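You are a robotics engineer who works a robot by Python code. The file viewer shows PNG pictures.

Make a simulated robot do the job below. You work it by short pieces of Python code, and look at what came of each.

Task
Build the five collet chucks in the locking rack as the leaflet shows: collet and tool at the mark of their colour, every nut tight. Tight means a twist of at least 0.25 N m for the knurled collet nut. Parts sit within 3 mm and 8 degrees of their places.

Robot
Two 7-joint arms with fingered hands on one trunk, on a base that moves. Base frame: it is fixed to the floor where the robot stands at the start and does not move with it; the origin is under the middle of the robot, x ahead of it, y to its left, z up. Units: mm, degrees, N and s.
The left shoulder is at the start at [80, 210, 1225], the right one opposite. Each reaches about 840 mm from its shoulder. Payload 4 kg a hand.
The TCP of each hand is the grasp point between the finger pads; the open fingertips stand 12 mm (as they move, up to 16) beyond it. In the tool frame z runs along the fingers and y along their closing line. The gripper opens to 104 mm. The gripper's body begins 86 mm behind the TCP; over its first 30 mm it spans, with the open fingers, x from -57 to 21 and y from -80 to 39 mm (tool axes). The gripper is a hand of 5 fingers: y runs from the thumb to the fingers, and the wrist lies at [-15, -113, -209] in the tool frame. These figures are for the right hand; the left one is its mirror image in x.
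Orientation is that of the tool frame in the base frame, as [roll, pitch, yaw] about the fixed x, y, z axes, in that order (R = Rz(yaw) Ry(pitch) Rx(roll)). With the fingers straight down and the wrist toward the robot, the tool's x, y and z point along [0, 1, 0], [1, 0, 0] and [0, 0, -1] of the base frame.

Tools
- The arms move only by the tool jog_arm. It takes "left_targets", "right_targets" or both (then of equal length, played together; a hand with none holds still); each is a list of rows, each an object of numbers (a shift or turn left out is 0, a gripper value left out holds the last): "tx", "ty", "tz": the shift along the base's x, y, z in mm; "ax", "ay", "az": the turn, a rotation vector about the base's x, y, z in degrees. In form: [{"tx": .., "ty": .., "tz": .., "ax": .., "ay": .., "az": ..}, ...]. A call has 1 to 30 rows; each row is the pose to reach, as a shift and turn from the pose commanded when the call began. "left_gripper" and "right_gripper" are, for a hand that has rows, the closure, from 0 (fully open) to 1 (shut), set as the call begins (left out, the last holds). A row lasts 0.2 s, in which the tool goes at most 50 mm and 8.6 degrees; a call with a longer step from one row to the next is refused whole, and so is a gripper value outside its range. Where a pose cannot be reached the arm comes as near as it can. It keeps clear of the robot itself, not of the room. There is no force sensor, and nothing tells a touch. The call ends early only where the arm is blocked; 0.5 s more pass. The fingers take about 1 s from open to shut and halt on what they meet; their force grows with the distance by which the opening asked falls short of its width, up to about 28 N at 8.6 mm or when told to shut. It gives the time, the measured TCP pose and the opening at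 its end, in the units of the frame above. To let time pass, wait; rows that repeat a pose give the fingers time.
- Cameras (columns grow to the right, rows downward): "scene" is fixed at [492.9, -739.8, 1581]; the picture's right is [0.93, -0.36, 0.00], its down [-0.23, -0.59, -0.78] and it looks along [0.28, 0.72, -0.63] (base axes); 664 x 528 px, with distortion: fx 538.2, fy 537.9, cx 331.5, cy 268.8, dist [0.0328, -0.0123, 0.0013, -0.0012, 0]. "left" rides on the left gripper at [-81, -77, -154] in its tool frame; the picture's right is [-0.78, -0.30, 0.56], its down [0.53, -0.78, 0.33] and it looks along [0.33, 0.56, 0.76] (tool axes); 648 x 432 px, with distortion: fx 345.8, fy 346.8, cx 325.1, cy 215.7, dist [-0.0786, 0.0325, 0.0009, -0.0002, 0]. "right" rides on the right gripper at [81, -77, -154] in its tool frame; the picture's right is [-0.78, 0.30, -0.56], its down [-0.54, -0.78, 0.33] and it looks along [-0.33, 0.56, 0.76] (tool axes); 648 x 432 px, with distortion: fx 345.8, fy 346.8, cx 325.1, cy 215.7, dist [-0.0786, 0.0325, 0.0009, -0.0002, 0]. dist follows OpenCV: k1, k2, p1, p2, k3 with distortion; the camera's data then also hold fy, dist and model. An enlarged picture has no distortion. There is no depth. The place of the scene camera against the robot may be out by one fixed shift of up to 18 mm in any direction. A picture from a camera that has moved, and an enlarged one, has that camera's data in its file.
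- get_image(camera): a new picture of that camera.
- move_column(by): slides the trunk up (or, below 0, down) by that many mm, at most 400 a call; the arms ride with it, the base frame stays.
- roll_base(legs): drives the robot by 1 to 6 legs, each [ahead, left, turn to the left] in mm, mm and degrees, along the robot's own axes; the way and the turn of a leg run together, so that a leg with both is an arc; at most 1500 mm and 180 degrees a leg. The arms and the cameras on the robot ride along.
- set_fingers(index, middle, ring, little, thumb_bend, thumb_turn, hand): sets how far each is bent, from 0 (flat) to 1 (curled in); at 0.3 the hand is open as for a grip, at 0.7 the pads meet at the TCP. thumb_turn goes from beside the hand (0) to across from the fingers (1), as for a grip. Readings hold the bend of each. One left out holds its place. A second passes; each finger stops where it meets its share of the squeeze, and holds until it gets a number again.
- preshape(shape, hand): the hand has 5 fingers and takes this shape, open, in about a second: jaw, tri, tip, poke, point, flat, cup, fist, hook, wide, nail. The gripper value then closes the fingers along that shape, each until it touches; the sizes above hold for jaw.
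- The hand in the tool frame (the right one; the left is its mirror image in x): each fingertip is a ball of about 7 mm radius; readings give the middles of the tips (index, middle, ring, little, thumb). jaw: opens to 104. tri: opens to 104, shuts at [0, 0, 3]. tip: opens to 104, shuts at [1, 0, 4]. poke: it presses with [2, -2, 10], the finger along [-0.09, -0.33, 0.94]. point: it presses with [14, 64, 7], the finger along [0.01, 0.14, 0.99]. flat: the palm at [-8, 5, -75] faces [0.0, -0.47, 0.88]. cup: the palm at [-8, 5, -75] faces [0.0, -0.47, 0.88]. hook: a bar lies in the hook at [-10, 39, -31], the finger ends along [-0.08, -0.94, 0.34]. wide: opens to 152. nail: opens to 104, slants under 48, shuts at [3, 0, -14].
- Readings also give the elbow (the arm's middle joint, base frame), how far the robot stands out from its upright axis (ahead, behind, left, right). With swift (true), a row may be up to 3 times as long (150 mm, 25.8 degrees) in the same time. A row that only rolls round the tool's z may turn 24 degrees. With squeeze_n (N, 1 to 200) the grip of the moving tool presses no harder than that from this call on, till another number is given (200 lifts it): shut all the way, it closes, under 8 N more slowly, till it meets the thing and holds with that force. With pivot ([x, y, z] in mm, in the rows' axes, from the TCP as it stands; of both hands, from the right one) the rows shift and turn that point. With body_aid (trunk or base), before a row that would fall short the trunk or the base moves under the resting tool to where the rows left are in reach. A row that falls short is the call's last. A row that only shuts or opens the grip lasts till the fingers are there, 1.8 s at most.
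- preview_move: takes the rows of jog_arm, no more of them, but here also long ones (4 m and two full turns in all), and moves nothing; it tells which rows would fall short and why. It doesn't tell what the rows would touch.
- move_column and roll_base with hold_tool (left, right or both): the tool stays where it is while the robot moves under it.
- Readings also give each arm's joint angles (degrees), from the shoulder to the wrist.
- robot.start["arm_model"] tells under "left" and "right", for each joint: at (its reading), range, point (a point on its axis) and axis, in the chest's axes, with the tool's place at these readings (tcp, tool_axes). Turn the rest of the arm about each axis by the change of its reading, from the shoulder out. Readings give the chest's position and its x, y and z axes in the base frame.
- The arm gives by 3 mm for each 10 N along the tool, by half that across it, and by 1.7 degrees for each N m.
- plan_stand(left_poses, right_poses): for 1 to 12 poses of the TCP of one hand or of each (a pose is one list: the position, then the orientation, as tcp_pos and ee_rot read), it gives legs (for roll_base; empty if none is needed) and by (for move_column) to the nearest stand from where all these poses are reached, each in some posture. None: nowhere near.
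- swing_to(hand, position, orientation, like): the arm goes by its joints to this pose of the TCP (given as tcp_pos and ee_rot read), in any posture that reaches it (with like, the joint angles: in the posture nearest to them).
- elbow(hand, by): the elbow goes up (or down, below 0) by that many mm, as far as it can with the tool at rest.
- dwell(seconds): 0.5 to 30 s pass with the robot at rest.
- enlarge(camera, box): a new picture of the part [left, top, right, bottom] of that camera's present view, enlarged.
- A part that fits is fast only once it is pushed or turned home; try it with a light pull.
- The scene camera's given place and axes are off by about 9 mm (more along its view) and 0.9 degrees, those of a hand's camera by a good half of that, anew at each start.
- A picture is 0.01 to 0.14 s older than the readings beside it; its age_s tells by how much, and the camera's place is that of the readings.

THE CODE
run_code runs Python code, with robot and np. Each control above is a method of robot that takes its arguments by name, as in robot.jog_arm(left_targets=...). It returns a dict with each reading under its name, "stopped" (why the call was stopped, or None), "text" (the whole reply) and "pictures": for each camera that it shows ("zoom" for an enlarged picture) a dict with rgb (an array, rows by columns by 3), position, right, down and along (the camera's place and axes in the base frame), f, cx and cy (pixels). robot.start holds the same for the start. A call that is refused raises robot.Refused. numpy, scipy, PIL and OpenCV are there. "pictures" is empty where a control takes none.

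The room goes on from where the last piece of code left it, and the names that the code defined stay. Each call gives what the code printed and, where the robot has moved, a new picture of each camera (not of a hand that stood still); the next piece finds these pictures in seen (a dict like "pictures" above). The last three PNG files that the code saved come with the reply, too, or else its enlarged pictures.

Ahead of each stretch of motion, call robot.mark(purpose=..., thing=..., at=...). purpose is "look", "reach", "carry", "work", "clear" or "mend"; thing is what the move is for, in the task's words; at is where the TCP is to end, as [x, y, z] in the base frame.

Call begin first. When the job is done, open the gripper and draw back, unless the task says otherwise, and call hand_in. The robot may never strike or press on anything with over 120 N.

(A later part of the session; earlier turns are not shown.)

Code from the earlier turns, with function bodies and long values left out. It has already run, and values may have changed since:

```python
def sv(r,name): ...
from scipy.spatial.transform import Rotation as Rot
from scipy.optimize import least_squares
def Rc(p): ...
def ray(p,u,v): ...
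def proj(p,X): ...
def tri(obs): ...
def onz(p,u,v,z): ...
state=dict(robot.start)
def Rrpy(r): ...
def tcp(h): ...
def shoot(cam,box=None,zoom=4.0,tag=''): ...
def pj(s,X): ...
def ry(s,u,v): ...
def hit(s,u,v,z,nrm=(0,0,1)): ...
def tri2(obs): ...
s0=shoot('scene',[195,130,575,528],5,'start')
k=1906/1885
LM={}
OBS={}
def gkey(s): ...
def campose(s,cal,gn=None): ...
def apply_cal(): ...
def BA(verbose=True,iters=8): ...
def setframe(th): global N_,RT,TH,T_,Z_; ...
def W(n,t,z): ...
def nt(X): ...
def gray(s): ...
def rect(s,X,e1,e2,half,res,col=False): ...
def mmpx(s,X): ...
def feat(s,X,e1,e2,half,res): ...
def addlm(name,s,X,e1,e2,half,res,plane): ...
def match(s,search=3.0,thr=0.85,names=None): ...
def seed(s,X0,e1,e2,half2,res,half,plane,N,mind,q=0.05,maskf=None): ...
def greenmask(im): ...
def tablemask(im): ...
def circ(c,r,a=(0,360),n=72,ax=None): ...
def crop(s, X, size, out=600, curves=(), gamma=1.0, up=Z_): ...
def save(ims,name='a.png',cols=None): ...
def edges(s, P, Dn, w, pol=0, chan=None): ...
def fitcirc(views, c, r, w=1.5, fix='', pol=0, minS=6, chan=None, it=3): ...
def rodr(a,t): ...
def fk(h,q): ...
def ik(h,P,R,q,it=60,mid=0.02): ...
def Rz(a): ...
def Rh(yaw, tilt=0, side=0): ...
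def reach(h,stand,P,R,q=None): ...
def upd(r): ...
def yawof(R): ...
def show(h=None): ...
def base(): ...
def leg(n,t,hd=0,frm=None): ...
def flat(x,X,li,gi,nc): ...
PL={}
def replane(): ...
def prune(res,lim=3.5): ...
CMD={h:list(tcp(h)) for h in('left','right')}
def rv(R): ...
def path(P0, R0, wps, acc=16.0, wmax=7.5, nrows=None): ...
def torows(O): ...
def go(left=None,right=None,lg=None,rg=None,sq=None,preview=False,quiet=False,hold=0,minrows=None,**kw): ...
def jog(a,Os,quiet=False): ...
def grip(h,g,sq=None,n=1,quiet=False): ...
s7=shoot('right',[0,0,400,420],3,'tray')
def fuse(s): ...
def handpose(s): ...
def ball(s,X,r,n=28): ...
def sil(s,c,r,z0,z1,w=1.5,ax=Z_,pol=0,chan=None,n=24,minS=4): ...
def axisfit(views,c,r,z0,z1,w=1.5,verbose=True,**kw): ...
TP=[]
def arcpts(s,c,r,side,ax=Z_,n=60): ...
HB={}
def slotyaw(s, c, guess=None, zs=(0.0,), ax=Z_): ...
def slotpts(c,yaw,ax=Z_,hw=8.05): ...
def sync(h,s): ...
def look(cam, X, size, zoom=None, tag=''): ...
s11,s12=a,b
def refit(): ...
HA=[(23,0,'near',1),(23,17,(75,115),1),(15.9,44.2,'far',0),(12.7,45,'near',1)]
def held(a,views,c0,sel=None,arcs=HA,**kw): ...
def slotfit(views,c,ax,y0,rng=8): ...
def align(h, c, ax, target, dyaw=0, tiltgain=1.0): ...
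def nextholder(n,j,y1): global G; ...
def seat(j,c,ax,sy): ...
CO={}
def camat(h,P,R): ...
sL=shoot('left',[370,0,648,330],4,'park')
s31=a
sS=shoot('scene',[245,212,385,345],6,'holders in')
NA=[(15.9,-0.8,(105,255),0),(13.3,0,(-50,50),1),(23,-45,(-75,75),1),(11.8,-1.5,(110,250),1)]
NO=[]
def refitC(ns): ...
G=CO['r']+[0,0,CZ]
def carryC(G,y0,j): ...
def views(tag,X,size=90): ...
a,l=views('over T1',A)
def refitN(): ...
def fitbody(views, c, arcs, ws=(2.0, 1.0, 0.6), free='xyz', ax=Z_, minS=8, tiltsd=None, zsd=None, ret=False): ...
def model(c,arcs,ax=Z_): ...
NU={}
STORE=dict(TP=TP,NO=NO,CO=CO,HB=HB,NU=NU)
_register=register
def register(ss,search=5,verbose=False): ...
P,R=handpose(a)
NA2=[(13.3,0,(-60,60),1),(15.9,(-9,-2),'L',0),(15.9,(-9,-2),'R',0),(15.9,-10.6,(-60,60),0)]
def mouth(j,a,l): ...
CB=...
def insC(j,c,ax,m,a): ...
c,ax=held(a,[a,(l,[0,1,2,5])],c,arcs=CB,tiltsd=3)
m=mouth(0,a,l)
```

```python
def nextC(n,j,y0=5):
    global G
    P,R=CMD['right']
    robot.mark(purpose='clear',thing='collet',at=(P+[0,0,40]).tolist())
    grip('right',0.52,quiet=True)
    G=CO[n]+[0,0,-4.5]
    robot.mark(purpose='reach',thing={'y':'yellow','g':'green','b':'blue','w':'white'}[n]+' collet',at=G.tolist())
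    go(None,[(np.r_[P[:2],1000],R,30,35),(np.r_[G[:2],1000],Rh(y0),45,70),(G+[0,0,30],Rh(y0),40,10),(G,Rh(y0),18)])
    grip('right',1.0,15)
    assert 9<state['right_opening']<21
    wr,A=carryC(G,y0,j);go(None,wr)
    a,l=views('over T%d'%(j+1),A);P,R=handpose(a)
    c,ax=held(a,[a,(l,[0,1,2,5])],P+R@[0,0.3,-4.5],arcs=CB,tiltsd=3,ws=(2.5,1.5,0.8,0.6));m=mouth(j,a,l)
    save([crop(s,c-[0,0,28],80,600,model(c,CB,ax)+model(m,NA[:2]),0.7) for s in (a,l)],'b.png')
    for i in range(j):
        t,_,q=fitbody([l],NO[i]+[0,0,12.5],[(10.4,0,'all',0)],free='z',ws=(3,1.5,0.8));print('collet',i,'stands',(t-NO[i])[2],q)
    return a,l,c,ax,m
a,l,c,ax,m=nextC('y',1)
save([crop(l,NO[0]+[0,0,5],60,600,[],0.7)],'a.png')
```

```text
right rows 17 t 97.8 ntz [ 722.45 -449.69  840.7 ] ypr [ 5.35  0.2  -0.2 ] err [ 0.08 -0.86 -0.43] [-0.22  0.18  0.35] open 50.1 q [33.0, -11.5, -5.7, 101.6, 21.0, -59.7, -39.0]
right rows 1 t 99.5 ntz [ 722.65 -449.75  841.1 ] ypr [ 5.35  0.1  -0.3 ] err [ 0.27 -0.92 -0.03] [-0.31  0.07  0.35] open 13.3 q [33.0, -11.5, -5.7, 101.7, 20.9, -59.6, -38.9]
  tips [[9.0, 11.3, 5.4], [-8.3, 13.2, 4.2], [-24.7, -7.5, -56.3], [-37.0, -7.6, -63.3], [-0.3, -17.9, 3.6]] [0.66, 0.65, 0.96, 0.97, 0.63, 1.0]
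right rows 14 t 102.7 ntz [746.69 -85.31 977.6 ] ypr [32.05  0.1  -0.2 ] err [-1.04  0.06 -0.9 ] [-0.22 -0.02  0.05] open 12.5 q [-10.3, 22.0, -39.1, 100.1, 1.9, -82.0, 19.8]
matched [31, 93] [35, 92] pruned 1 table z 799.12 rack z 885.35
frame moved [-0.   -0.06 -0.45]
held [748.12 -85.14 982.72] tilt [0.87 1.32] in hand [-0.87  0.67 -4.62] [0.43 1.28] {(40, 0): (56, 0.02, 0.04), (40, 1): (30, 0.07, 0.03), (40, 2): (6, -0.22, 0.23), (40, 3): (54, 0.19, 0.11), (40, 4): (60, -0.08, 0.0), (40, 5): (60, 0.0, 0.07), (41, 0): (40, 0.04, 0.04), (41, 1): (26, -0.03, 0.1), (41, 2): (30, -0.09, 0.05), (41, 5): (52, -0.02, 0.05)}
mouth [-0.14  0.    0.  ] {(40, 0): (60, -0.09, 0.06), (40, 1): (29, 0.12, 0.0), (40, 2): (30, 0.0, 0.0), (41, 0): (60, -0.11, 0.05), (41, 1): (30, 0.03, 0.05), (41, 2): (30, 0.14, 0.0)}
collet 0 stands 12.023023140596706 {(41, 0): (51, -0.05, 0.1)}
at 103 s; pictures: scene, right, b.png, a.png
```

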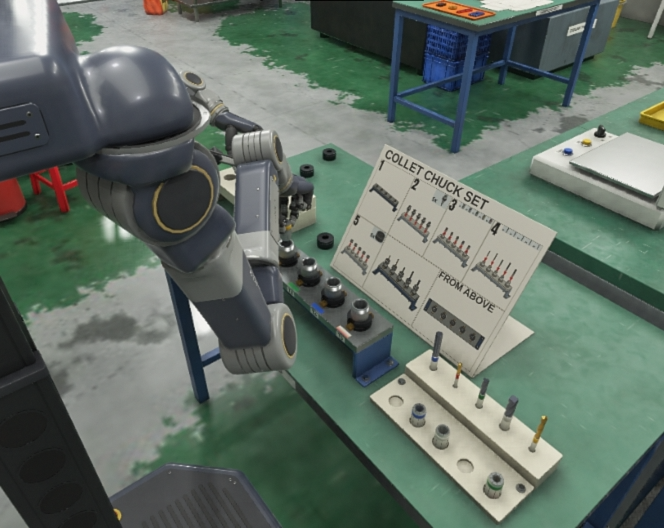

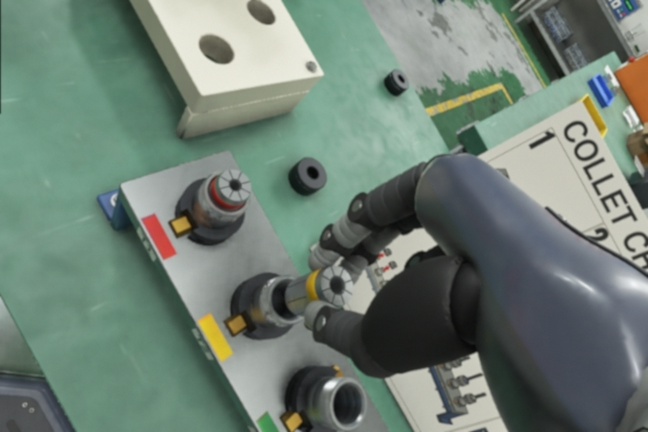

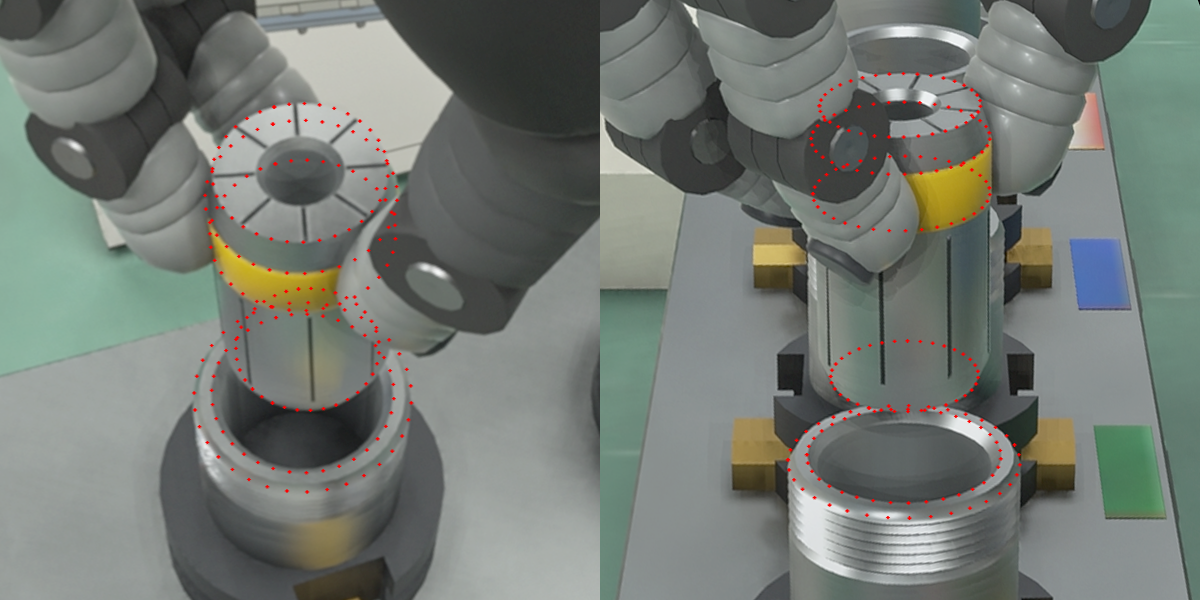

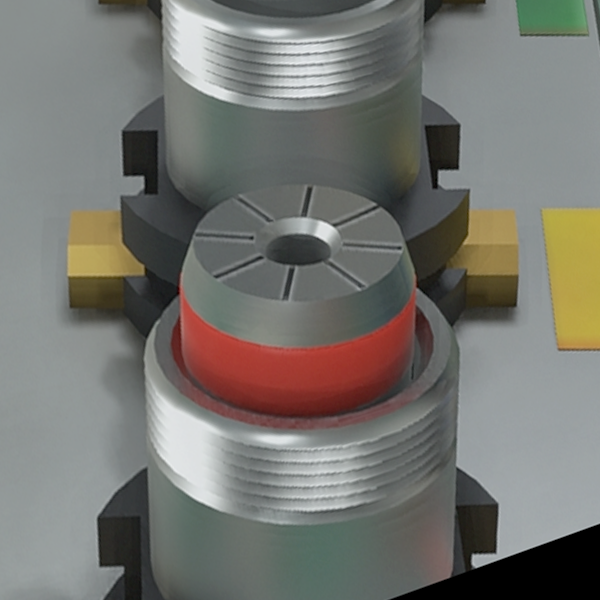

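```python
def insC(j,c,ax,m,a):
    sync('right',a);P1,R1=align('right',c-ax*39.8,ax,m)
    go(None,[(P1+[0,0,4],R1,8,2),(P1-[0,0,5],R1,5,1),(P1-[0,0,25.3],R1,8)])
    a2,l2=views('in T%d'%(j+1),m);P,R=handpose(a2);print('hand vs cmd',nt(P-CMD['right'][0]))
    c2,ax2=held(a2,[(a2,[0,4]),(l2,[0])],NO[j]+[0,0,14.5],arcs=CB,tiltsd=1);print('above mouth',nt(c2-NO[j]))
    save([crop(s,m+[0,0,3],70,500,model(c2,CB[:1],ax2),0.7) for s in (a2,l2)],'a.png');return (c2-NO[j])[2]
h_=insC(1,c,ax,m,a)
if h_<17: a,l,c,ax,m=nextC('g',2)
```

```text
sync right [-0.65  0.59 -0.4 ] [-0.28  0.01  0.03]
right rows 6 t 104.3 ntz [747.79 -85.85 943.2 ] ypr [32.14 -1.4   0.4 ] err [ 1.16 -0.91  2.26] [ 0.04 -0.12  0.12] open 12.6 q [-8.7, 16.6, -39.5, 97.4, -0.6, -73.2, 18.5]
matched [25, 90] [27, 91] pruned 0 table z 798.88 rack z 885.12
frame moved [ 0.04 -0.01 -0.24]
hand vs cmd [0.8  0.09 1.47]
held [749.73 -85.96 944.76] tilt [-1.67 -0.56] in hand [-2.15  1.43 -2.32] [ 0.76 -0.33] {(42, 0): (60, 0.04, 0.08), (42, 4): (60, 0.01, 0.01), (43, 0): (24, -0.04, 0.27)}
above mouth [ 1.99 -0.54 13.93]
right rows 20 t 111.0 ntz [ 723.99 -657.97  839.7 ] ypr [ 4.95 -0.1   0.  ] err [ 1.56 -1.05 -0.63] [ 0.01 -0.1  -0.05] open 50.0 q [52.1, 16.4, 6.3, 74.3, 32.3, -74.9, -67.9]
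right rows 1 t 113.3 ntz [ 723.81 -656.14  841.2 ] ypr [ 4.95 -0.1   0.  ] err [1.38 0.78 0.87] [ 0.01 -0.1  -0.05] open 12.8 q [52.0, 16.4, 6.3, 74.3, 32.3, -74.8, -67.8]
  tips [[9.1, 10.4, 3.2], [-9.2, 11.7, 4.8], [-24.6, -6.7, -61.2], [-35.9, -8.0, -67.2], [-0.3, -17.0, 3.3]] [0.66, 0.66, 0.99, 1.0, 0.63, 1.0]
right rows 17 t 117.8 ntz [ 748.64 -163.18  978.4 ] ypr [24.05 -0.1   0.1 ] err [1.32 0.48 0.57] [ 0.13 -0.05  0.05] open 12.7 q [-1.1, 11.9, -35.4, 110.0, -1.5, -83.4, 13.8]
matched [33, 97] [35, 96] pruned 1 table z 799.16 rack z 885.37
frame moved [-0.05 -0.01  0.3 ]
held [ 749.38 -163.81  982.4 ] tilt [ 1.72 -0.19] in hand [-0.95  0.66 -4.43] [-0.79  1.57] {(44, 0): (56, 0.07, 0.15), (44, 1): (30, 0.17, 0.0), (44, 2): (5, -0.08, 0.36), (44, 3): (57, 0.02, 0.11), (44, 4): (60, 0.02, 0.05), (44, 5): (60, -0.03, 0.05), (45, 0): (25, -0.2, 0.25), (45, 1): (28, 0.33, 0.1), (45, 2): (30, 0.08, 0.05)}
mouth [-0.16 -0.05  0.  ] {(44, 0): (60, -0.05, 0.14), (44, 1): (30, 0.12, 0.0), (44, 2): (30, -0.02, 0.05), (45, 0): (60, -0.1, 0.03), (45, 1): (30, -0.01, 0.05), (45, 2): (30, 0.13, 0.02)}
collet 0 stands 12.010966111624157 {(45, 0): (60, -0.0, 0.1)}
collet 1 stands 12.14210444240507 {(45, 0): (48, -0.01, 0.2)}
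at 118 s; pictures: scene, right, a.png, b.png
```

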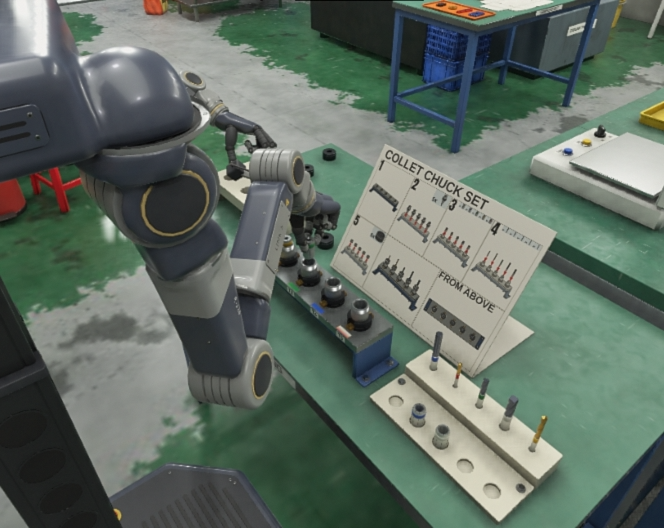

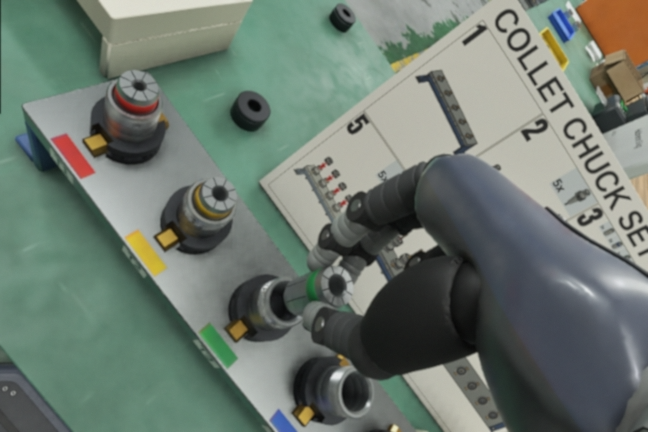

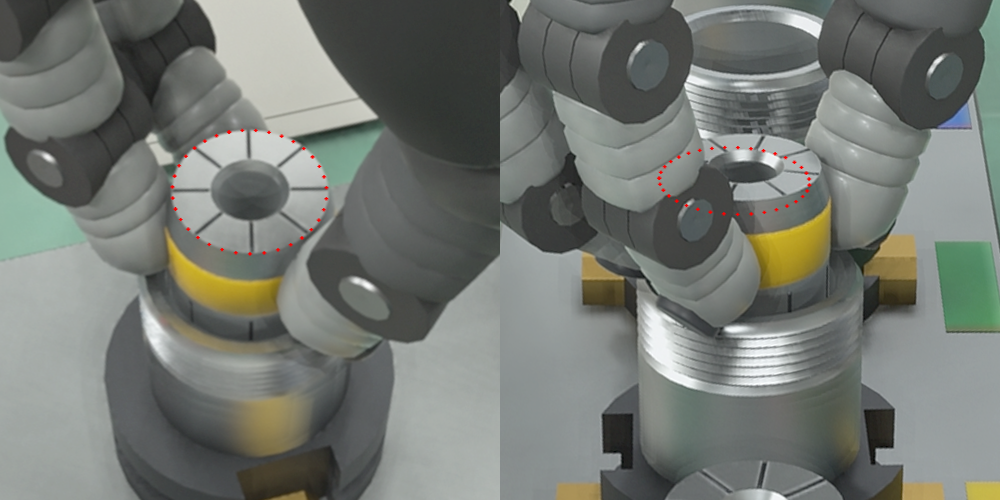

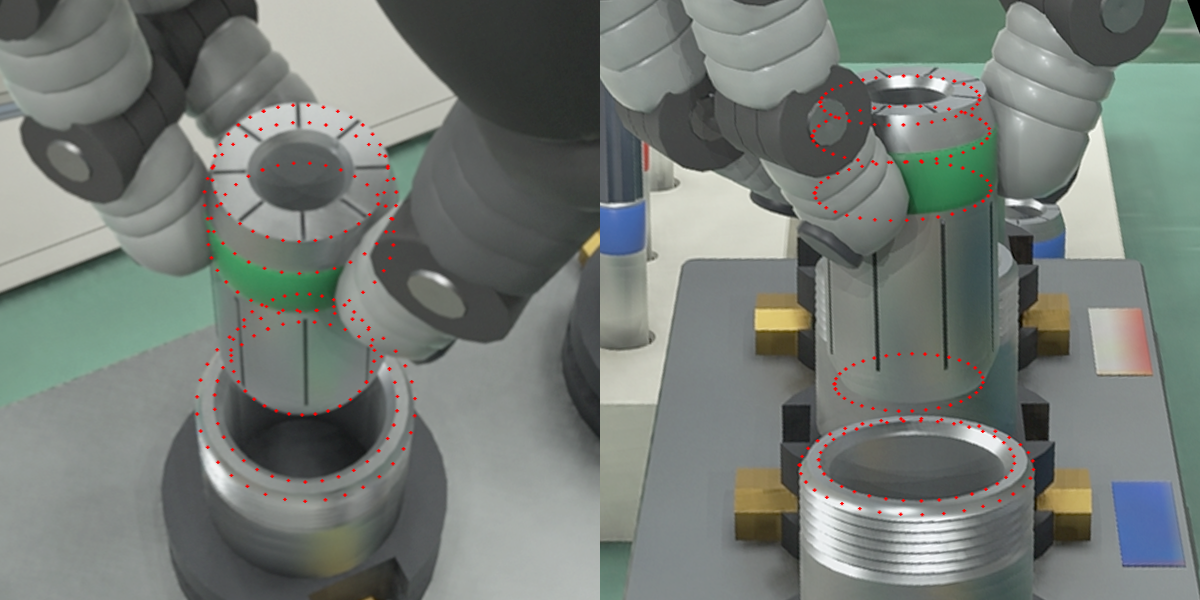

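```python
def inl(q): return sum(n/(1+(abs(m)/0.15)**2+(s/0.15)**2) for n,m,s in q.values())
def heldM(a,views,c0,arcs,ds=(-3,-2,-1,0,1,2,3),**kw):
    c0,ax0,_=fitbody(views[:1],c0,arcs,free='xy',minS=6,ws=(2.5,1.2));d=c0-a['p'];d/=np.linalg.norm(d)
    os_=[fitbody(views,c0+d*x,arcs,free='xyzab',minS=6,ws=(1.2,0.8,0.6),**kw) for x in ds];c,ax,q=max(os_,key=lambda o:inl(o[2]));P,R=handpose(a)
    print('held',nt(c),'tilt',np.degrees(nt(ax)[:2]),'in hand',R.T@(c-P),np.degrees(R.T@ax)[:2],[round(inl(o[2])) for o in os_],q);return c,ax
def held(a,views,c0,arcs=HA,ws=None,**kw): return heldM(a,views,c0,arcs,**kw)
c,ax=held(a,[a,(l,[0,1,2,3,5])],c,arcs=CB,tiltsd=3)
save([crop(s,c-[0,0,28],80,600,model(c,CB,ax)+model(m,NA[:2]),0.7) for s in (a,l)],'b.png')
```

```text
held [ 748.53 -163.44  983.8 ] tilt [ 1.45 -0.2 ] in hand [-0.27  0.04 -5.83] [-0.69  1.32] [253, 311, 303, 214, 211, 196, 192] {(44, 0): (56, -0.0, 0.03), (44, 1): (30, 0.06, 0.0), (44, 2): (5, -0.18, 0.31), (44, 3): (57, 0.02, 0.1), (44, 4): (60, 0.02, 0.0), (44, 5): (60, -0.04, 0.05), (45, 0): (39, -0.04, 0.07), (45, 1): (26, -0.12, 0.26), (45, 2): (27, -0.05, 0.05), (45, 3): (2, 0.12, 0.26), (45, 5): (36, 0.1, 0.05)}
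at 118 s; pictures: b.png
```

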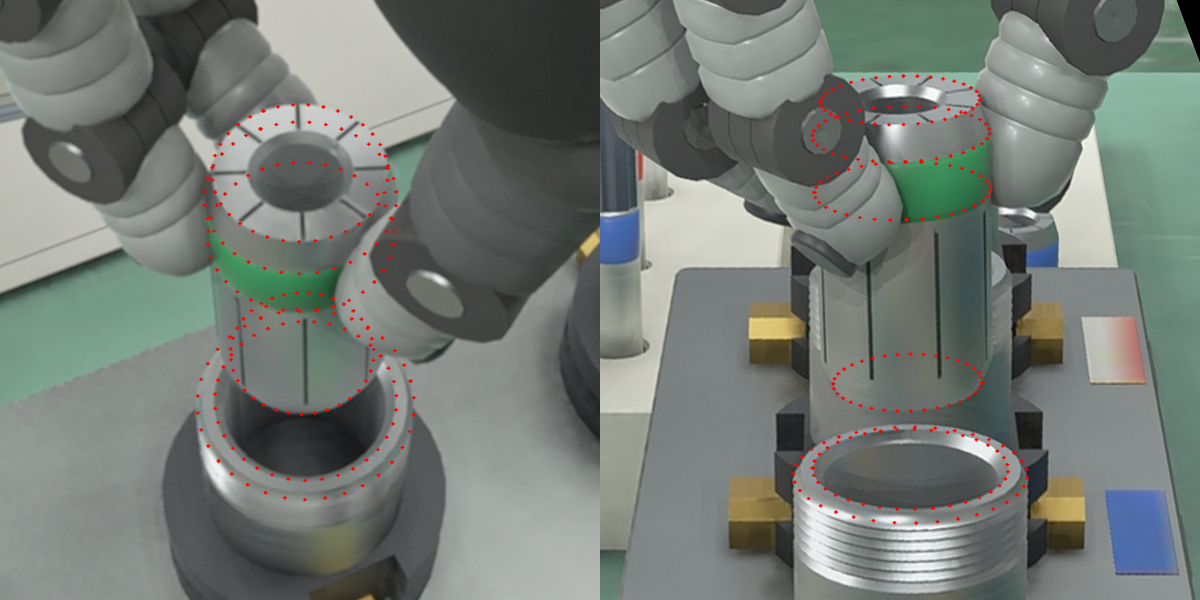

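```python
def insC(j,c,ax,m,a):
    sync('right',a);P1,R1=align('right',c-ax*39.8,ax,m);PE=np.r_[P1[:2],m[2]+11.3]
    go(None,[(P1+[0,0,4],R1,8,2),(P1-[0,0,5],R1,5,1),(PE,R1,8)])
    a2,l2=views('in T%d'%(j+1),m);P,R=handpose(a2);print('hand vs cmd',nt(P-CMD['right'][0]))
    c2,ax2=held(a2,[(a2,[0,4]),(l2,[0])],NO[j]+[0,0,16],arcs=CB,tiltsd=1);print('above mouth',nt(c2-NO[j]))
    save([crop(s,m+[0,0,3],70,500,model(c2,CB[:1],ax2),0.7) for s in (a2,l2)],'a.png');return (c2-NO[j])[2]
h_=insC(2,c,ax,m,a)
if h_<19:
    CO['b'][2]+=1;a,l,c,ax,m=nextC('b',3)
```

```text
sync right [1.07 0.47 0.14] [ 0.11 -0.04 -0.  ]
right rows 6 t 119.3 ntz [ 747.1 -164.8  942.9] ypr [24.06 -1.4  -0.6 ] err [-0.02 -1.32  0.47] [ 0.11 -0.04  0.06] open 12.7 q [0.0, 5.9, -35.5, 107.2, -5.0, -74.3, 12.0]
matched [33, 94] [35, 95] pruned 3 table z 799.26 rack z 885.49
frame moved [-0.02 -0.01  0.1 ]
hand vs cmd [-0.27 -0.52  0.71]
held [ 746.93 -164.18  949.09] tilt [ 0.21 -0.76] in hand [-0.24  0.15 -5.94] [-1.36  1.32] [153, 154, 121, 107, 95, 92, 87] {(46, 0): (60, 0.02, 0.05), (46, 4): (60, 0.03, 0.0), (47, 0): (51, -0.02, 0.06)}
above mouth [-0.32 -0.51 17.85]
right rows 15 t 124.5 ntz [ 723.17 -503.16  841.6 ] ypr [ 5.45 -0.1  -0.1 ] err [ 0.89 -2.25 -0.14] [-0.09 -0.11  0.45] open 50.3 q [35.3, -5.5, 1.9, 97.1, 27.1, -65.1, -48.4]
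right rows 1 t 126.6 ntz [ 722.31 -502.91  841.4 ] ypr [ 5.45 -0.1  -0.1 ] err [ 0.03 -2.   -0.34] [-0.09 -0.11  0.45] open 15.1 q [35.3, -5.7, 1.9, 97.2, 27.1, -65.0, -48.4]
  tips [[8.9, 13.5, 3.5], [-8.8, 12.5, 2.9], [-24.6, -6.6, -59.2], [-36.2, -8.2, -66.7], [0.4, -16.8, 3.7]] [0.65, 0.67, 0.98, 0.99, 0.63, 1.0]
right rows 12 t 129.5 ntz [ 746.71 -242.8   977.4 ] ypr [15.95 -0.2  -0.3 ] err [-0.3  -2.29 -0.83] [-0.23 -0.27 -0.05] open 13.2 q [2.6, 3.4, -24.8, 117.1, -2.8, -83.2, 5.9]
matched [39, 96] [38, 96] pruned 2 table z 799.39 rack z 885.62
frame moved [-0.   -0.    0.14]
held [ 746.77 -240.41  981.24] tilt [1.02 0.53] in hand [ 1.24  0.53 -4.  ] [-0.13  1.17] [204, 190, 200, 305, 311, 212, 197] {(48, 0): (50, 0.02, 0.05), (48, 1): (30, 0.06, 0.0), (48, 2): (6, -0.16, 0.31), (48, 3): (60, 0.13, 0.05), (48, 4): (60, -0.08, 0.05), (48, 5): (60, 0.02, 0.07), (49, 0): (60, 0.05, 0.13), (49, 1): (25, -0.03, 0.0), (49, 2): (30, -0.08, 0.0), (49, 5): (42, 0.03, 0.05)}
mouth [-0.13 -0.18  0.  ] {(48, 0): (60, -0.09, 0.18), (48, 1): (30, 0.11, 0.0), (48, 2): (30, -0.04, 0.05), (49, 0): (60, -0.07, 0.04), (49, 1): (30, -0.01, 0.05), (49, 2): (30, 0.09, 0.05)}
collet 0 stands 12.054163415691505 {(49, 0): (60, -0.0, 0.1)}
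collet 1 stands 12.159388482350892 {(49, 0): (55, -0.1, 0.15)}
collet 2 stands 12.052374341717268 {(49, 0): (55, -0.03, 0.33)}
at 129 s; pictures: scene, right, a.png, b.png
```

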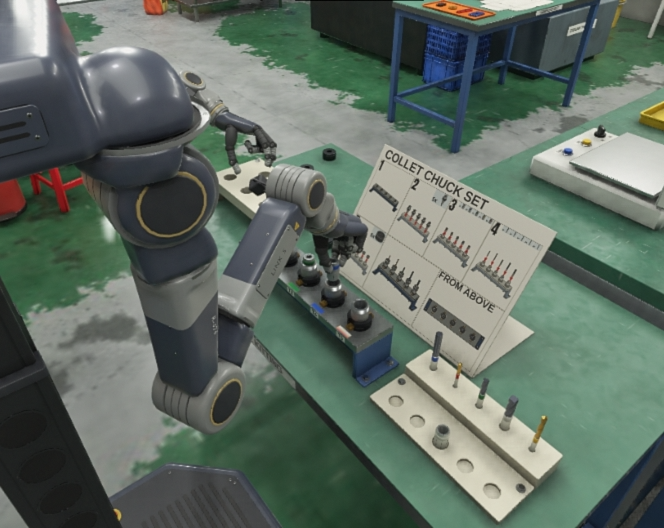

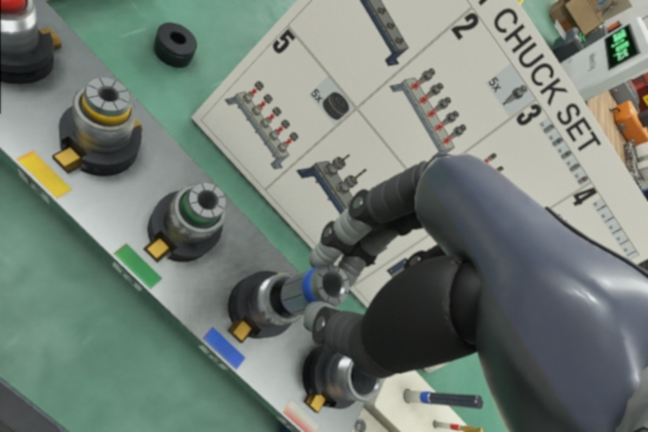

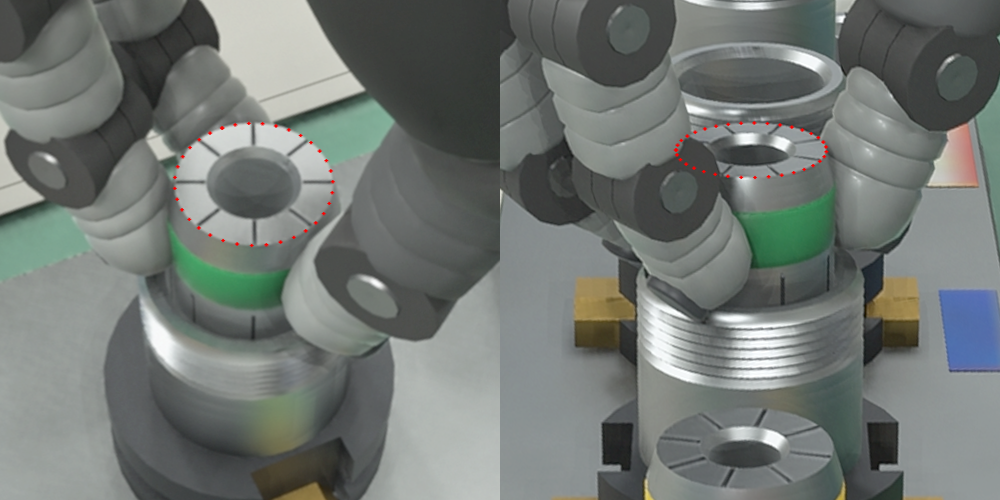

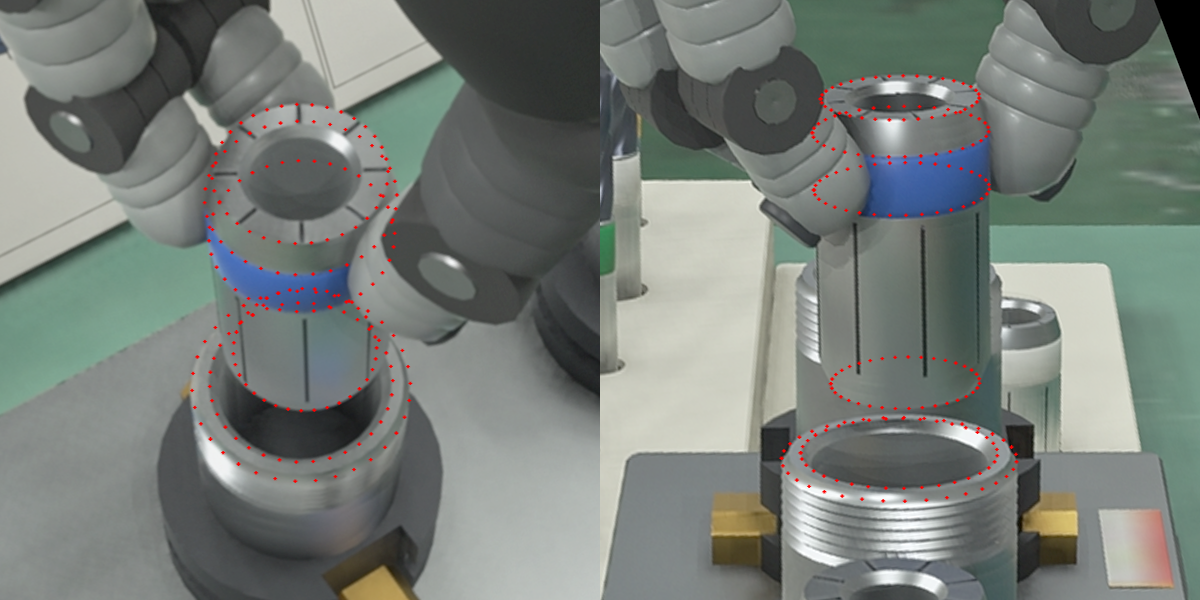

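```python
h_=insC(3,c,ax,m,a)
if h_<19:
    CO['w'][2]+=1;a,l,c,ax,m=nextC('w',4)
```

```text
sync right [-0.4  -1.26 -0.99] [-0.33 -0.14 -0.  ]
right rows 6 t 131.1 ntz [ 747.06 -243.01  944.4 ] ypr [15.95 -1.1  -0.2 ] err [ 0.26 -0.98  1.73] [-0.09  0.04 -0.04] open 13.2 q [3.2, -1.9, -24.0, 113.7, -3.8, -73.8, 4.2]
matched [38, 96] [37, 95] pruned 3 table z 799.49 rack z 885.70
frame moved [-0.04  0.02  0.09]
hand vs cmd [ 0.15 -0.03  0.8 ]
held [ 747.04 -240.8   947.47] tilt [0.23 0.01] in hand [ 1.17  0.51 -3.99] [-0.22  1.28] [94, 92, 105, 136, 102, 119, 99] {(50, 0): (53, -0.03, 0.05), (50, 4): (60, -0.03, 0.05), (51, 0): (59, 0.01, 0.11)}
above mouth [ 0.06 -0.31 16.01]
right rows 14 t 136.0 ntz [ 723.28 -553.12  842.7 ] ypr [ 5.55 -0.2   0.3 ] err [ 1.02 -0.25  0.67] [ 0.32 -0.17  0.55] open 49.6 q [42.1, 1.0, 3.5, 91.3, 30.3, -69.9, -56.0]
right rows 1 t 138.1 ntz [ 723.12 -552.96  842.8 ] ypr [ 5.55 -0.2   0.3 ] err [ 0.86 -0.09  0.77] [ 0.32 -0.17  0.55] open 12.6 q [42.1, 0.9, 3.5, 91.4, 30.3, -69.9, -56.0]
  tips [[9.1, 11.2, 4.1], [-9.0, 12.8, 3.2], [-25.2, -8.0, -60.0], [-35.8, -8.2, -66.3], [-0.1, -16.8, 3.2]] [0.66, 0.65, 0.98, 0.99, 0.63, 1.0]
right rows 11 t 140.7 ntz [ 747.45 -318.42  980.5 ] ypr [10.35  0.   -0.  ] err [0.66 0.27 2.04] [ 0.   -0.    0.35] open 12.8 q [13.0, -0.4, -18.8, 121.0, 2.7, -83.6, -4.0]
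matched [51, 95] [51, 94] pruned 2 table z 799.57 rack z 885.78
frame moved [-0.01 -0.    0.09]
held [ 746.73 -318.64  983.55] tilt [0.67 1.72] in hand [-0.57  0.07 -3.05] [1.61 0.92] [179, 169, 208, 212, 253, 256, 248] {(52, 0): (52, 0.02, 0.05), (52, 1): (30, 0.13, 0.05), (52, 2): (5, 0.06, 0.31), (52, 3): (55, 0.3, 0.0), (52, 4): (60, -0.07, 0.05), (52, 5): (60, -0.06, 0.06), (53, 0): (45, 0.03, 0.14), (53, 1): (27, -0.29, 0.0), (53, 2): (28, 0.03, 0.05), (53, 5): (44, 0.03, 0.05)}
mouth [-0.02 -0.18  0.  ] {(52, 0): (60, -0.12, 0.18), (52, 1): (30, 0.08, 0.0), (52, 2): (30, -0.06, 0.0), (53, 0): (60, -0.05, 0.05), (53, 1): (30, -0.12, 0.05), (53, 2): (30, 0.06, 0.05)}
collet 0 stands 12.03839638856698 {(53, 0): (60, -0.0, 0.1)}
collet 1 stands 12.14389460581424 {(53, 0): (56, -0.0, 0.2)}
collet 2 stands 12.04361109658089 {(53, 0): (54, -0.07, 0.35)}
collet 3 stands 12.268449276268939 {(53, 0): (54, -0.07, 0.25)}
at 141 s; pictures: scene, right, a.png, b.png
```

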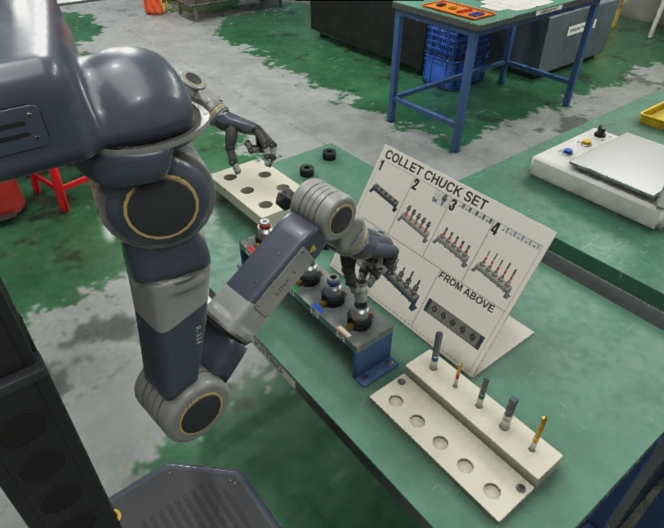

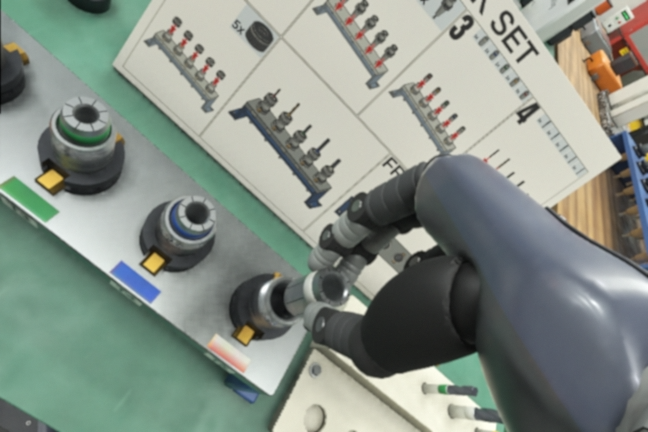

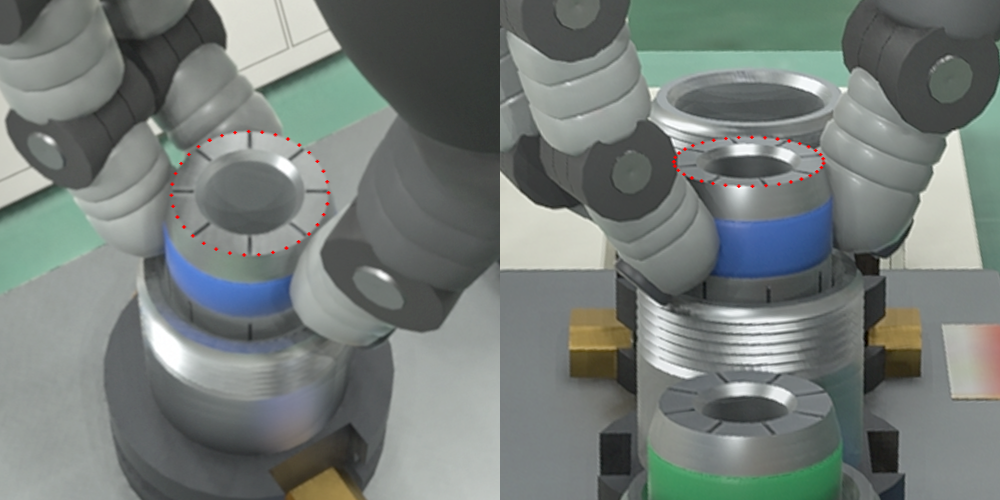

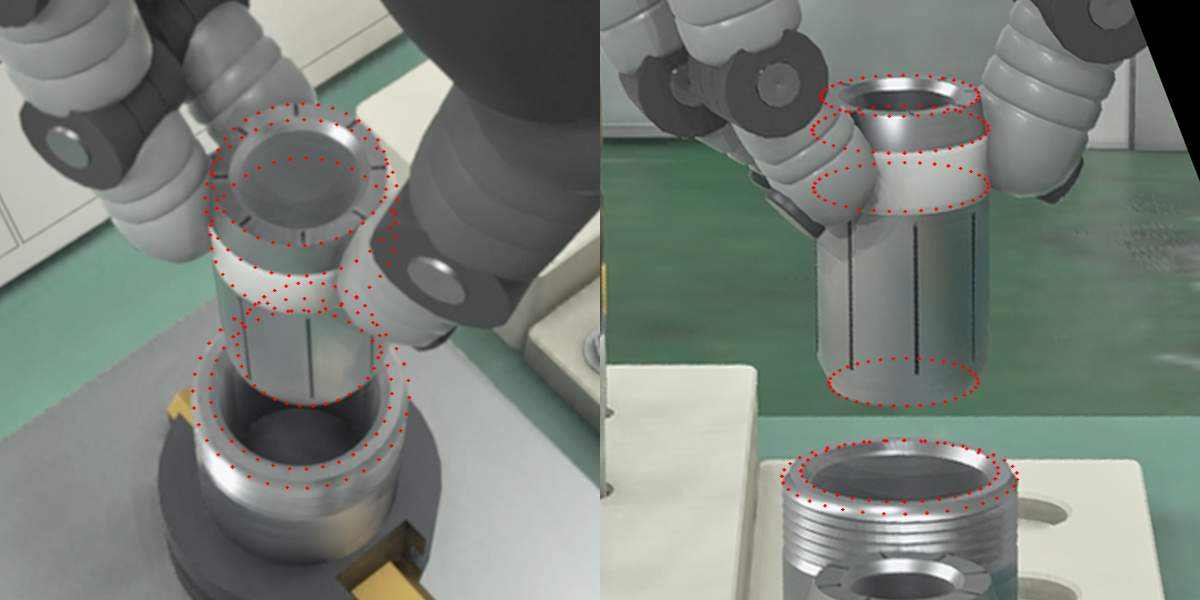

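```python
h_=insC(4,c,ax,m,a)
TR=dict(r=3,y=4,g=5,b=6,w=7);TT={};TB={};STORE['TT']=TT;STORE['TB']=TB
for n,u7,u11,b7,b11 in [('b',(364,312),(510,463),(340,503),(599,578)),('r',(571,505),(613,369),(524,595),(661,457)),('g',(763,598),(680,215),(686,677),(723,336)),('w',(936,679),(746,66),(829,748),(784,217)),('y',(1104,746),None,(956,812),(843,99))]:
    B,e=tri2([(s7,*b7),(s11,*b11)]);X,e2=tri2([(s7,*u7),(s11,*u11) if u11 else (s0,1729*k,1414*k)]);r=TR[n]
    H=X[2]-B[2];arcs=[(r,(6,30),'L',0),(r,(6,30),'R',0),(r,(32,H-6),'L',0),(r,(32,H-6),'R',0)]
    c0,ax0,q=fitbody([s0,s7,s11,s31],B,arcs,ws=(1.5,.8,.5),free='xyab',ax=(X-B)/np.linalg.norm(X-B),minS=5)
    TB[n]=c0;TT[n]=c0+ax0*H;print(n,nt(c0),nt(TT[n]),nt(X),{kk:v for kk,v in q.items() if kk[0]==0})
    for dz in(19,30):
        o=fitbody([s0,s7,s11],c0+ax0*dz,[(r,0,(-55,55),0)],free='z',ws=(2,1,.6));print('   band',round((o[0]-c0)[2],2),o[2])
```

```text
sync right [-0.23  0.59  2.04] [0.03 0.04 0.29]
right rows 6 t 142.2 ntz [ 746.83 -319.07  943.1 ] ypr [10.32 -1.    1.6 ] err [ 0.21 -0.84  0.26] [-0.   -0.08  0.05] open 13.4 q [14.1, -5.7, -17.1, 116.6, 4.7, -73.5, -7.2]
matched [40, 93] [41, 92] pruned 1 table z 799.57 rack z 885.78
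frame moved [-0.06 -0.01  0.01]
hand vs cmd [0.38 0.03 0.11]
held [ 747.39 -318.8   946.32] tilt [ 0.81 -0.04] in hand [-0.56  0.32 -3.37] [1.45 1.7 ] [85, 86, 89, 96, 138, 133, 112] {(54, 0): (51, 0.03, 0.08), (54, 4): (60, -0.02, 0.05), (55, 0): (54, -0.01, 0.06)}
above mouth [ 0.68 -0.1  14.77]
b [ 812.19 -448.87  833.93] [ 812.36 -448.82  921.68] [ 811.62 -448.8   921.68] {(0, 0): (30, -0.05, 0.04), (0, 1): (30, -0.01, 0.04), (0, 2): (29, -0.03, 0.02), (0, 3): (30, -0.13, 0.01)}
   band 22.24 {(0, 0): (60, 0.13, 0.05), (7, 0): (60, -0.13, 0.05), (11, 0): (60, -0.08, 0.05)}
   band 32.73 {(0, 0): (60, -0.01, 0.05), (7, 0): (60, 0.09, 0.05), (11, 0): (60, 0.04, 0.05)}
r [ 812.22 -500.86  833.06] [ 812.25 -500.83  891.31] [ 812.88 -501.02  891.31] {(0, 0): (30, -0.04, 0.01), (0, 1): (30, -0.01, 0.01), (0, 2): (30, -0.06, 0.05), (0, 3): (30, -0.05, 0.04)}
   band 8.89 {(0, 0): (16, -0.11, 0.11), (7, 0): (26, 0.11, 0.09), (11, 0): (4, -0.05, 0.1)}
   band 25.27 {(0, 0): (23, 0.03, 0.03), (7, 0): (60, 0.01, 0.06), (11, 0): (30, -0.0, 0.04)}
g [ 812.29 -552.89  832.87] [ 812.25 -552.73  900.89] [ 810.87 -552.6   900.89] {(0, 0): (30, -0.04, 0.04), (0, 1): (30, -0.01, 0.04), (0, 2): (25, -0.16, 0.11), (0, 3): (30, -0.06, 0.04)}
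   band 23.07 {(0, 0): (60, 0.09, 0.05), (7, 0): (60, -0.18, 0.05), (11, 0): (60, -0.02, 0.05)}
   band 14.09 {}
w [ 812.26 -604.78  833.03] [ 812.48 -605.15  906.47] [ 811.42 -604.34  906.47] {(0, 0): (30, -0.02, 0.04), (0, 1): (30, -0.07, 0.01), (0, 2): (28, -0.17, 0.06), (0, 3): (28, -0.18, 0.02)}
   band 22.7 {(0, 0): (60, -0.02, 0.1), (7, 0): (53, -0.23, 0.05), (11, 0): (53, 0.03, 0.1)}
   band 33.36 {(0, 0): (60, -0.0, 0.05), (7, 0): (60, -0.08, 0.04), (11, 0): (60, 0.03, 0.03)}
y [ 812.25 -656.84  833.58] [ 812.27 -656.75  917.3 ] [ 812.35 -656.56  917.3 ] {(0, 0): (30, -0.0, 0.05), (0, 1): (30, -0.05, 0.0), (0, 2): (22, -0.07, 0.07), (0, 3): (30, -0.05, 0.05)}
   band 11.37 {}
   band 32.83 {(0, 0): (60, -0.04, 0.02), (7, 0): (60, 0.06, 0.04), (11, 0): (60, -0.0, 0.03)}
at 142 s; pictures: scene, right, a.png
```

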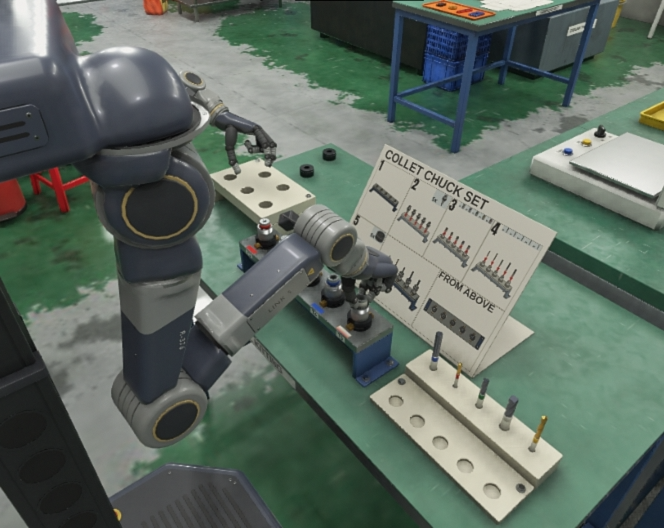

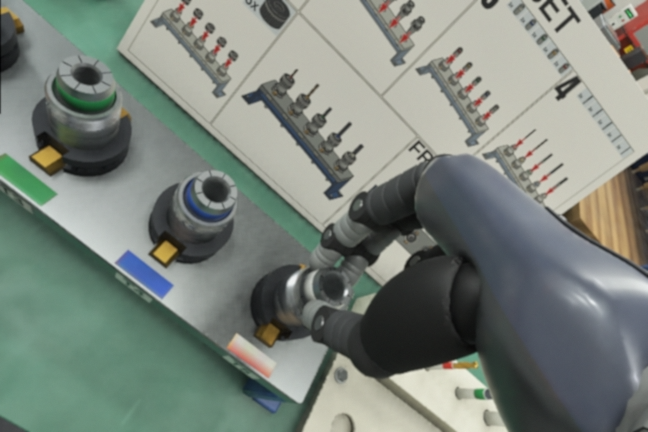

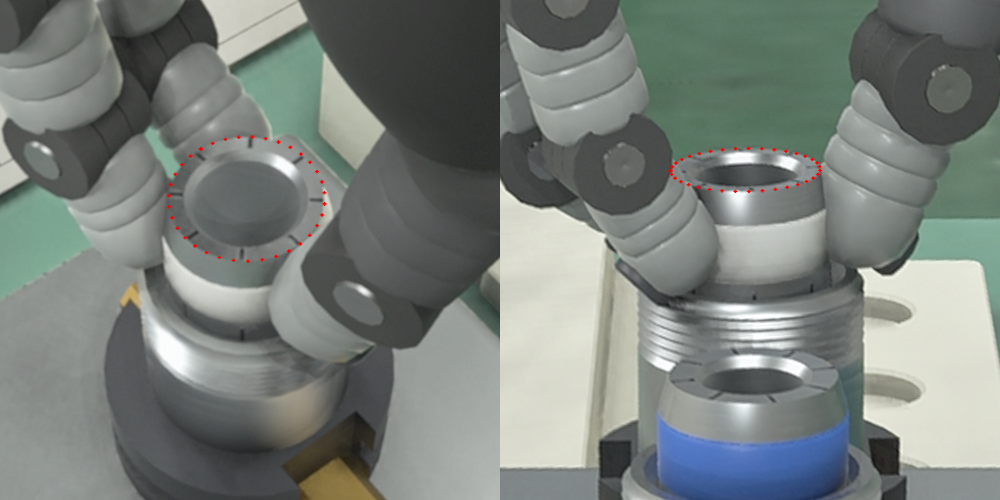

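```python
TNAME=dict(r='red drill',y='yellow drill',g='green end mill',b='blue reamer',w='white end mill')
def toolarcs(n):
    r=TR[n];return [(r,(-22,0),'L',0),(r,(-22,0),'R',0),(r,(0,10),'L',0),(r,(0,10),'R',0),(r,0,(-60,60),0),(r,10.4,(-60,60),0)]
def reachT(n,zclear,y0=5,opn=0.6,depth=9.5,rel=0.52,what='collet'):
    global G
    P,R=CMD['right']
    robot.mark(purpose='clear',thing=what,at=(P+[0,0,40]).tolist())
    grip('right',rel,quiet=True)
    G=TT[n]-[0,0,depth]
    robot.mark(purpose='reach',thing=TNAME[n],at=G.tolist())
    go(None,[(np.r_[P[:2],zclear],R,30,30),(np.r_[G[:2],max(zclear-25,965)],Rh(y0),45,40),(G,Rh(y0),20)],rg=opn)
    return checkT(n)
def checkT(n):
    a=shoot('right',[0,0,430,432],3,'at tool '+n);fuse(a);a['tips']=np.array(state['right_fingertips']);register([a])
    P,R=handpose(a);print('tool axis in hand',R.T@(np.r_[TT[n][:2],P[2]]-P),'top',(TT[n]-P)[2],a['tips'][[0,1,4]].tolist());sync('right',a)
    save([crop(a,TT[n]-[0,0,25],90,600,[circ(TT[n],TR[n],n=16),circ(np.r_[TT[n][:2],PL['table'][1]+56.4],TR[n],n=16)],0.7)],'a.png');return a
a=reachT('w',990)
```

```text
right rows 12 t 147.4 ntz [ 812.65 -605.6   894.2 ] ypr [ 4.95 -0.1   0.3 ] err [ 0.17 -0.45 -2.77] [ 0.31 -0.07 -0.05] open 39.4 q [40.5, 21.6, 0.9, 78.1, 27.0, -74.1, -48.1]
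matched [31] [33] pruned 0 table z 799.53 rack z 885.75
frame moved [-0.08 -0.01 -0.04]
tool axis in hand [-0.28 -0.77 -0.  ] top 11.867932881447587 [[7.5, 28.2, 3.3], [-8.0, 28.1, 4.4], [0.2, -29.3, 2.7]]
sync right [ 0.58  0.35 -2.42] [ 0.29 -0.08  0.02]
at 147 s; pictures: scene, right, a.png
```

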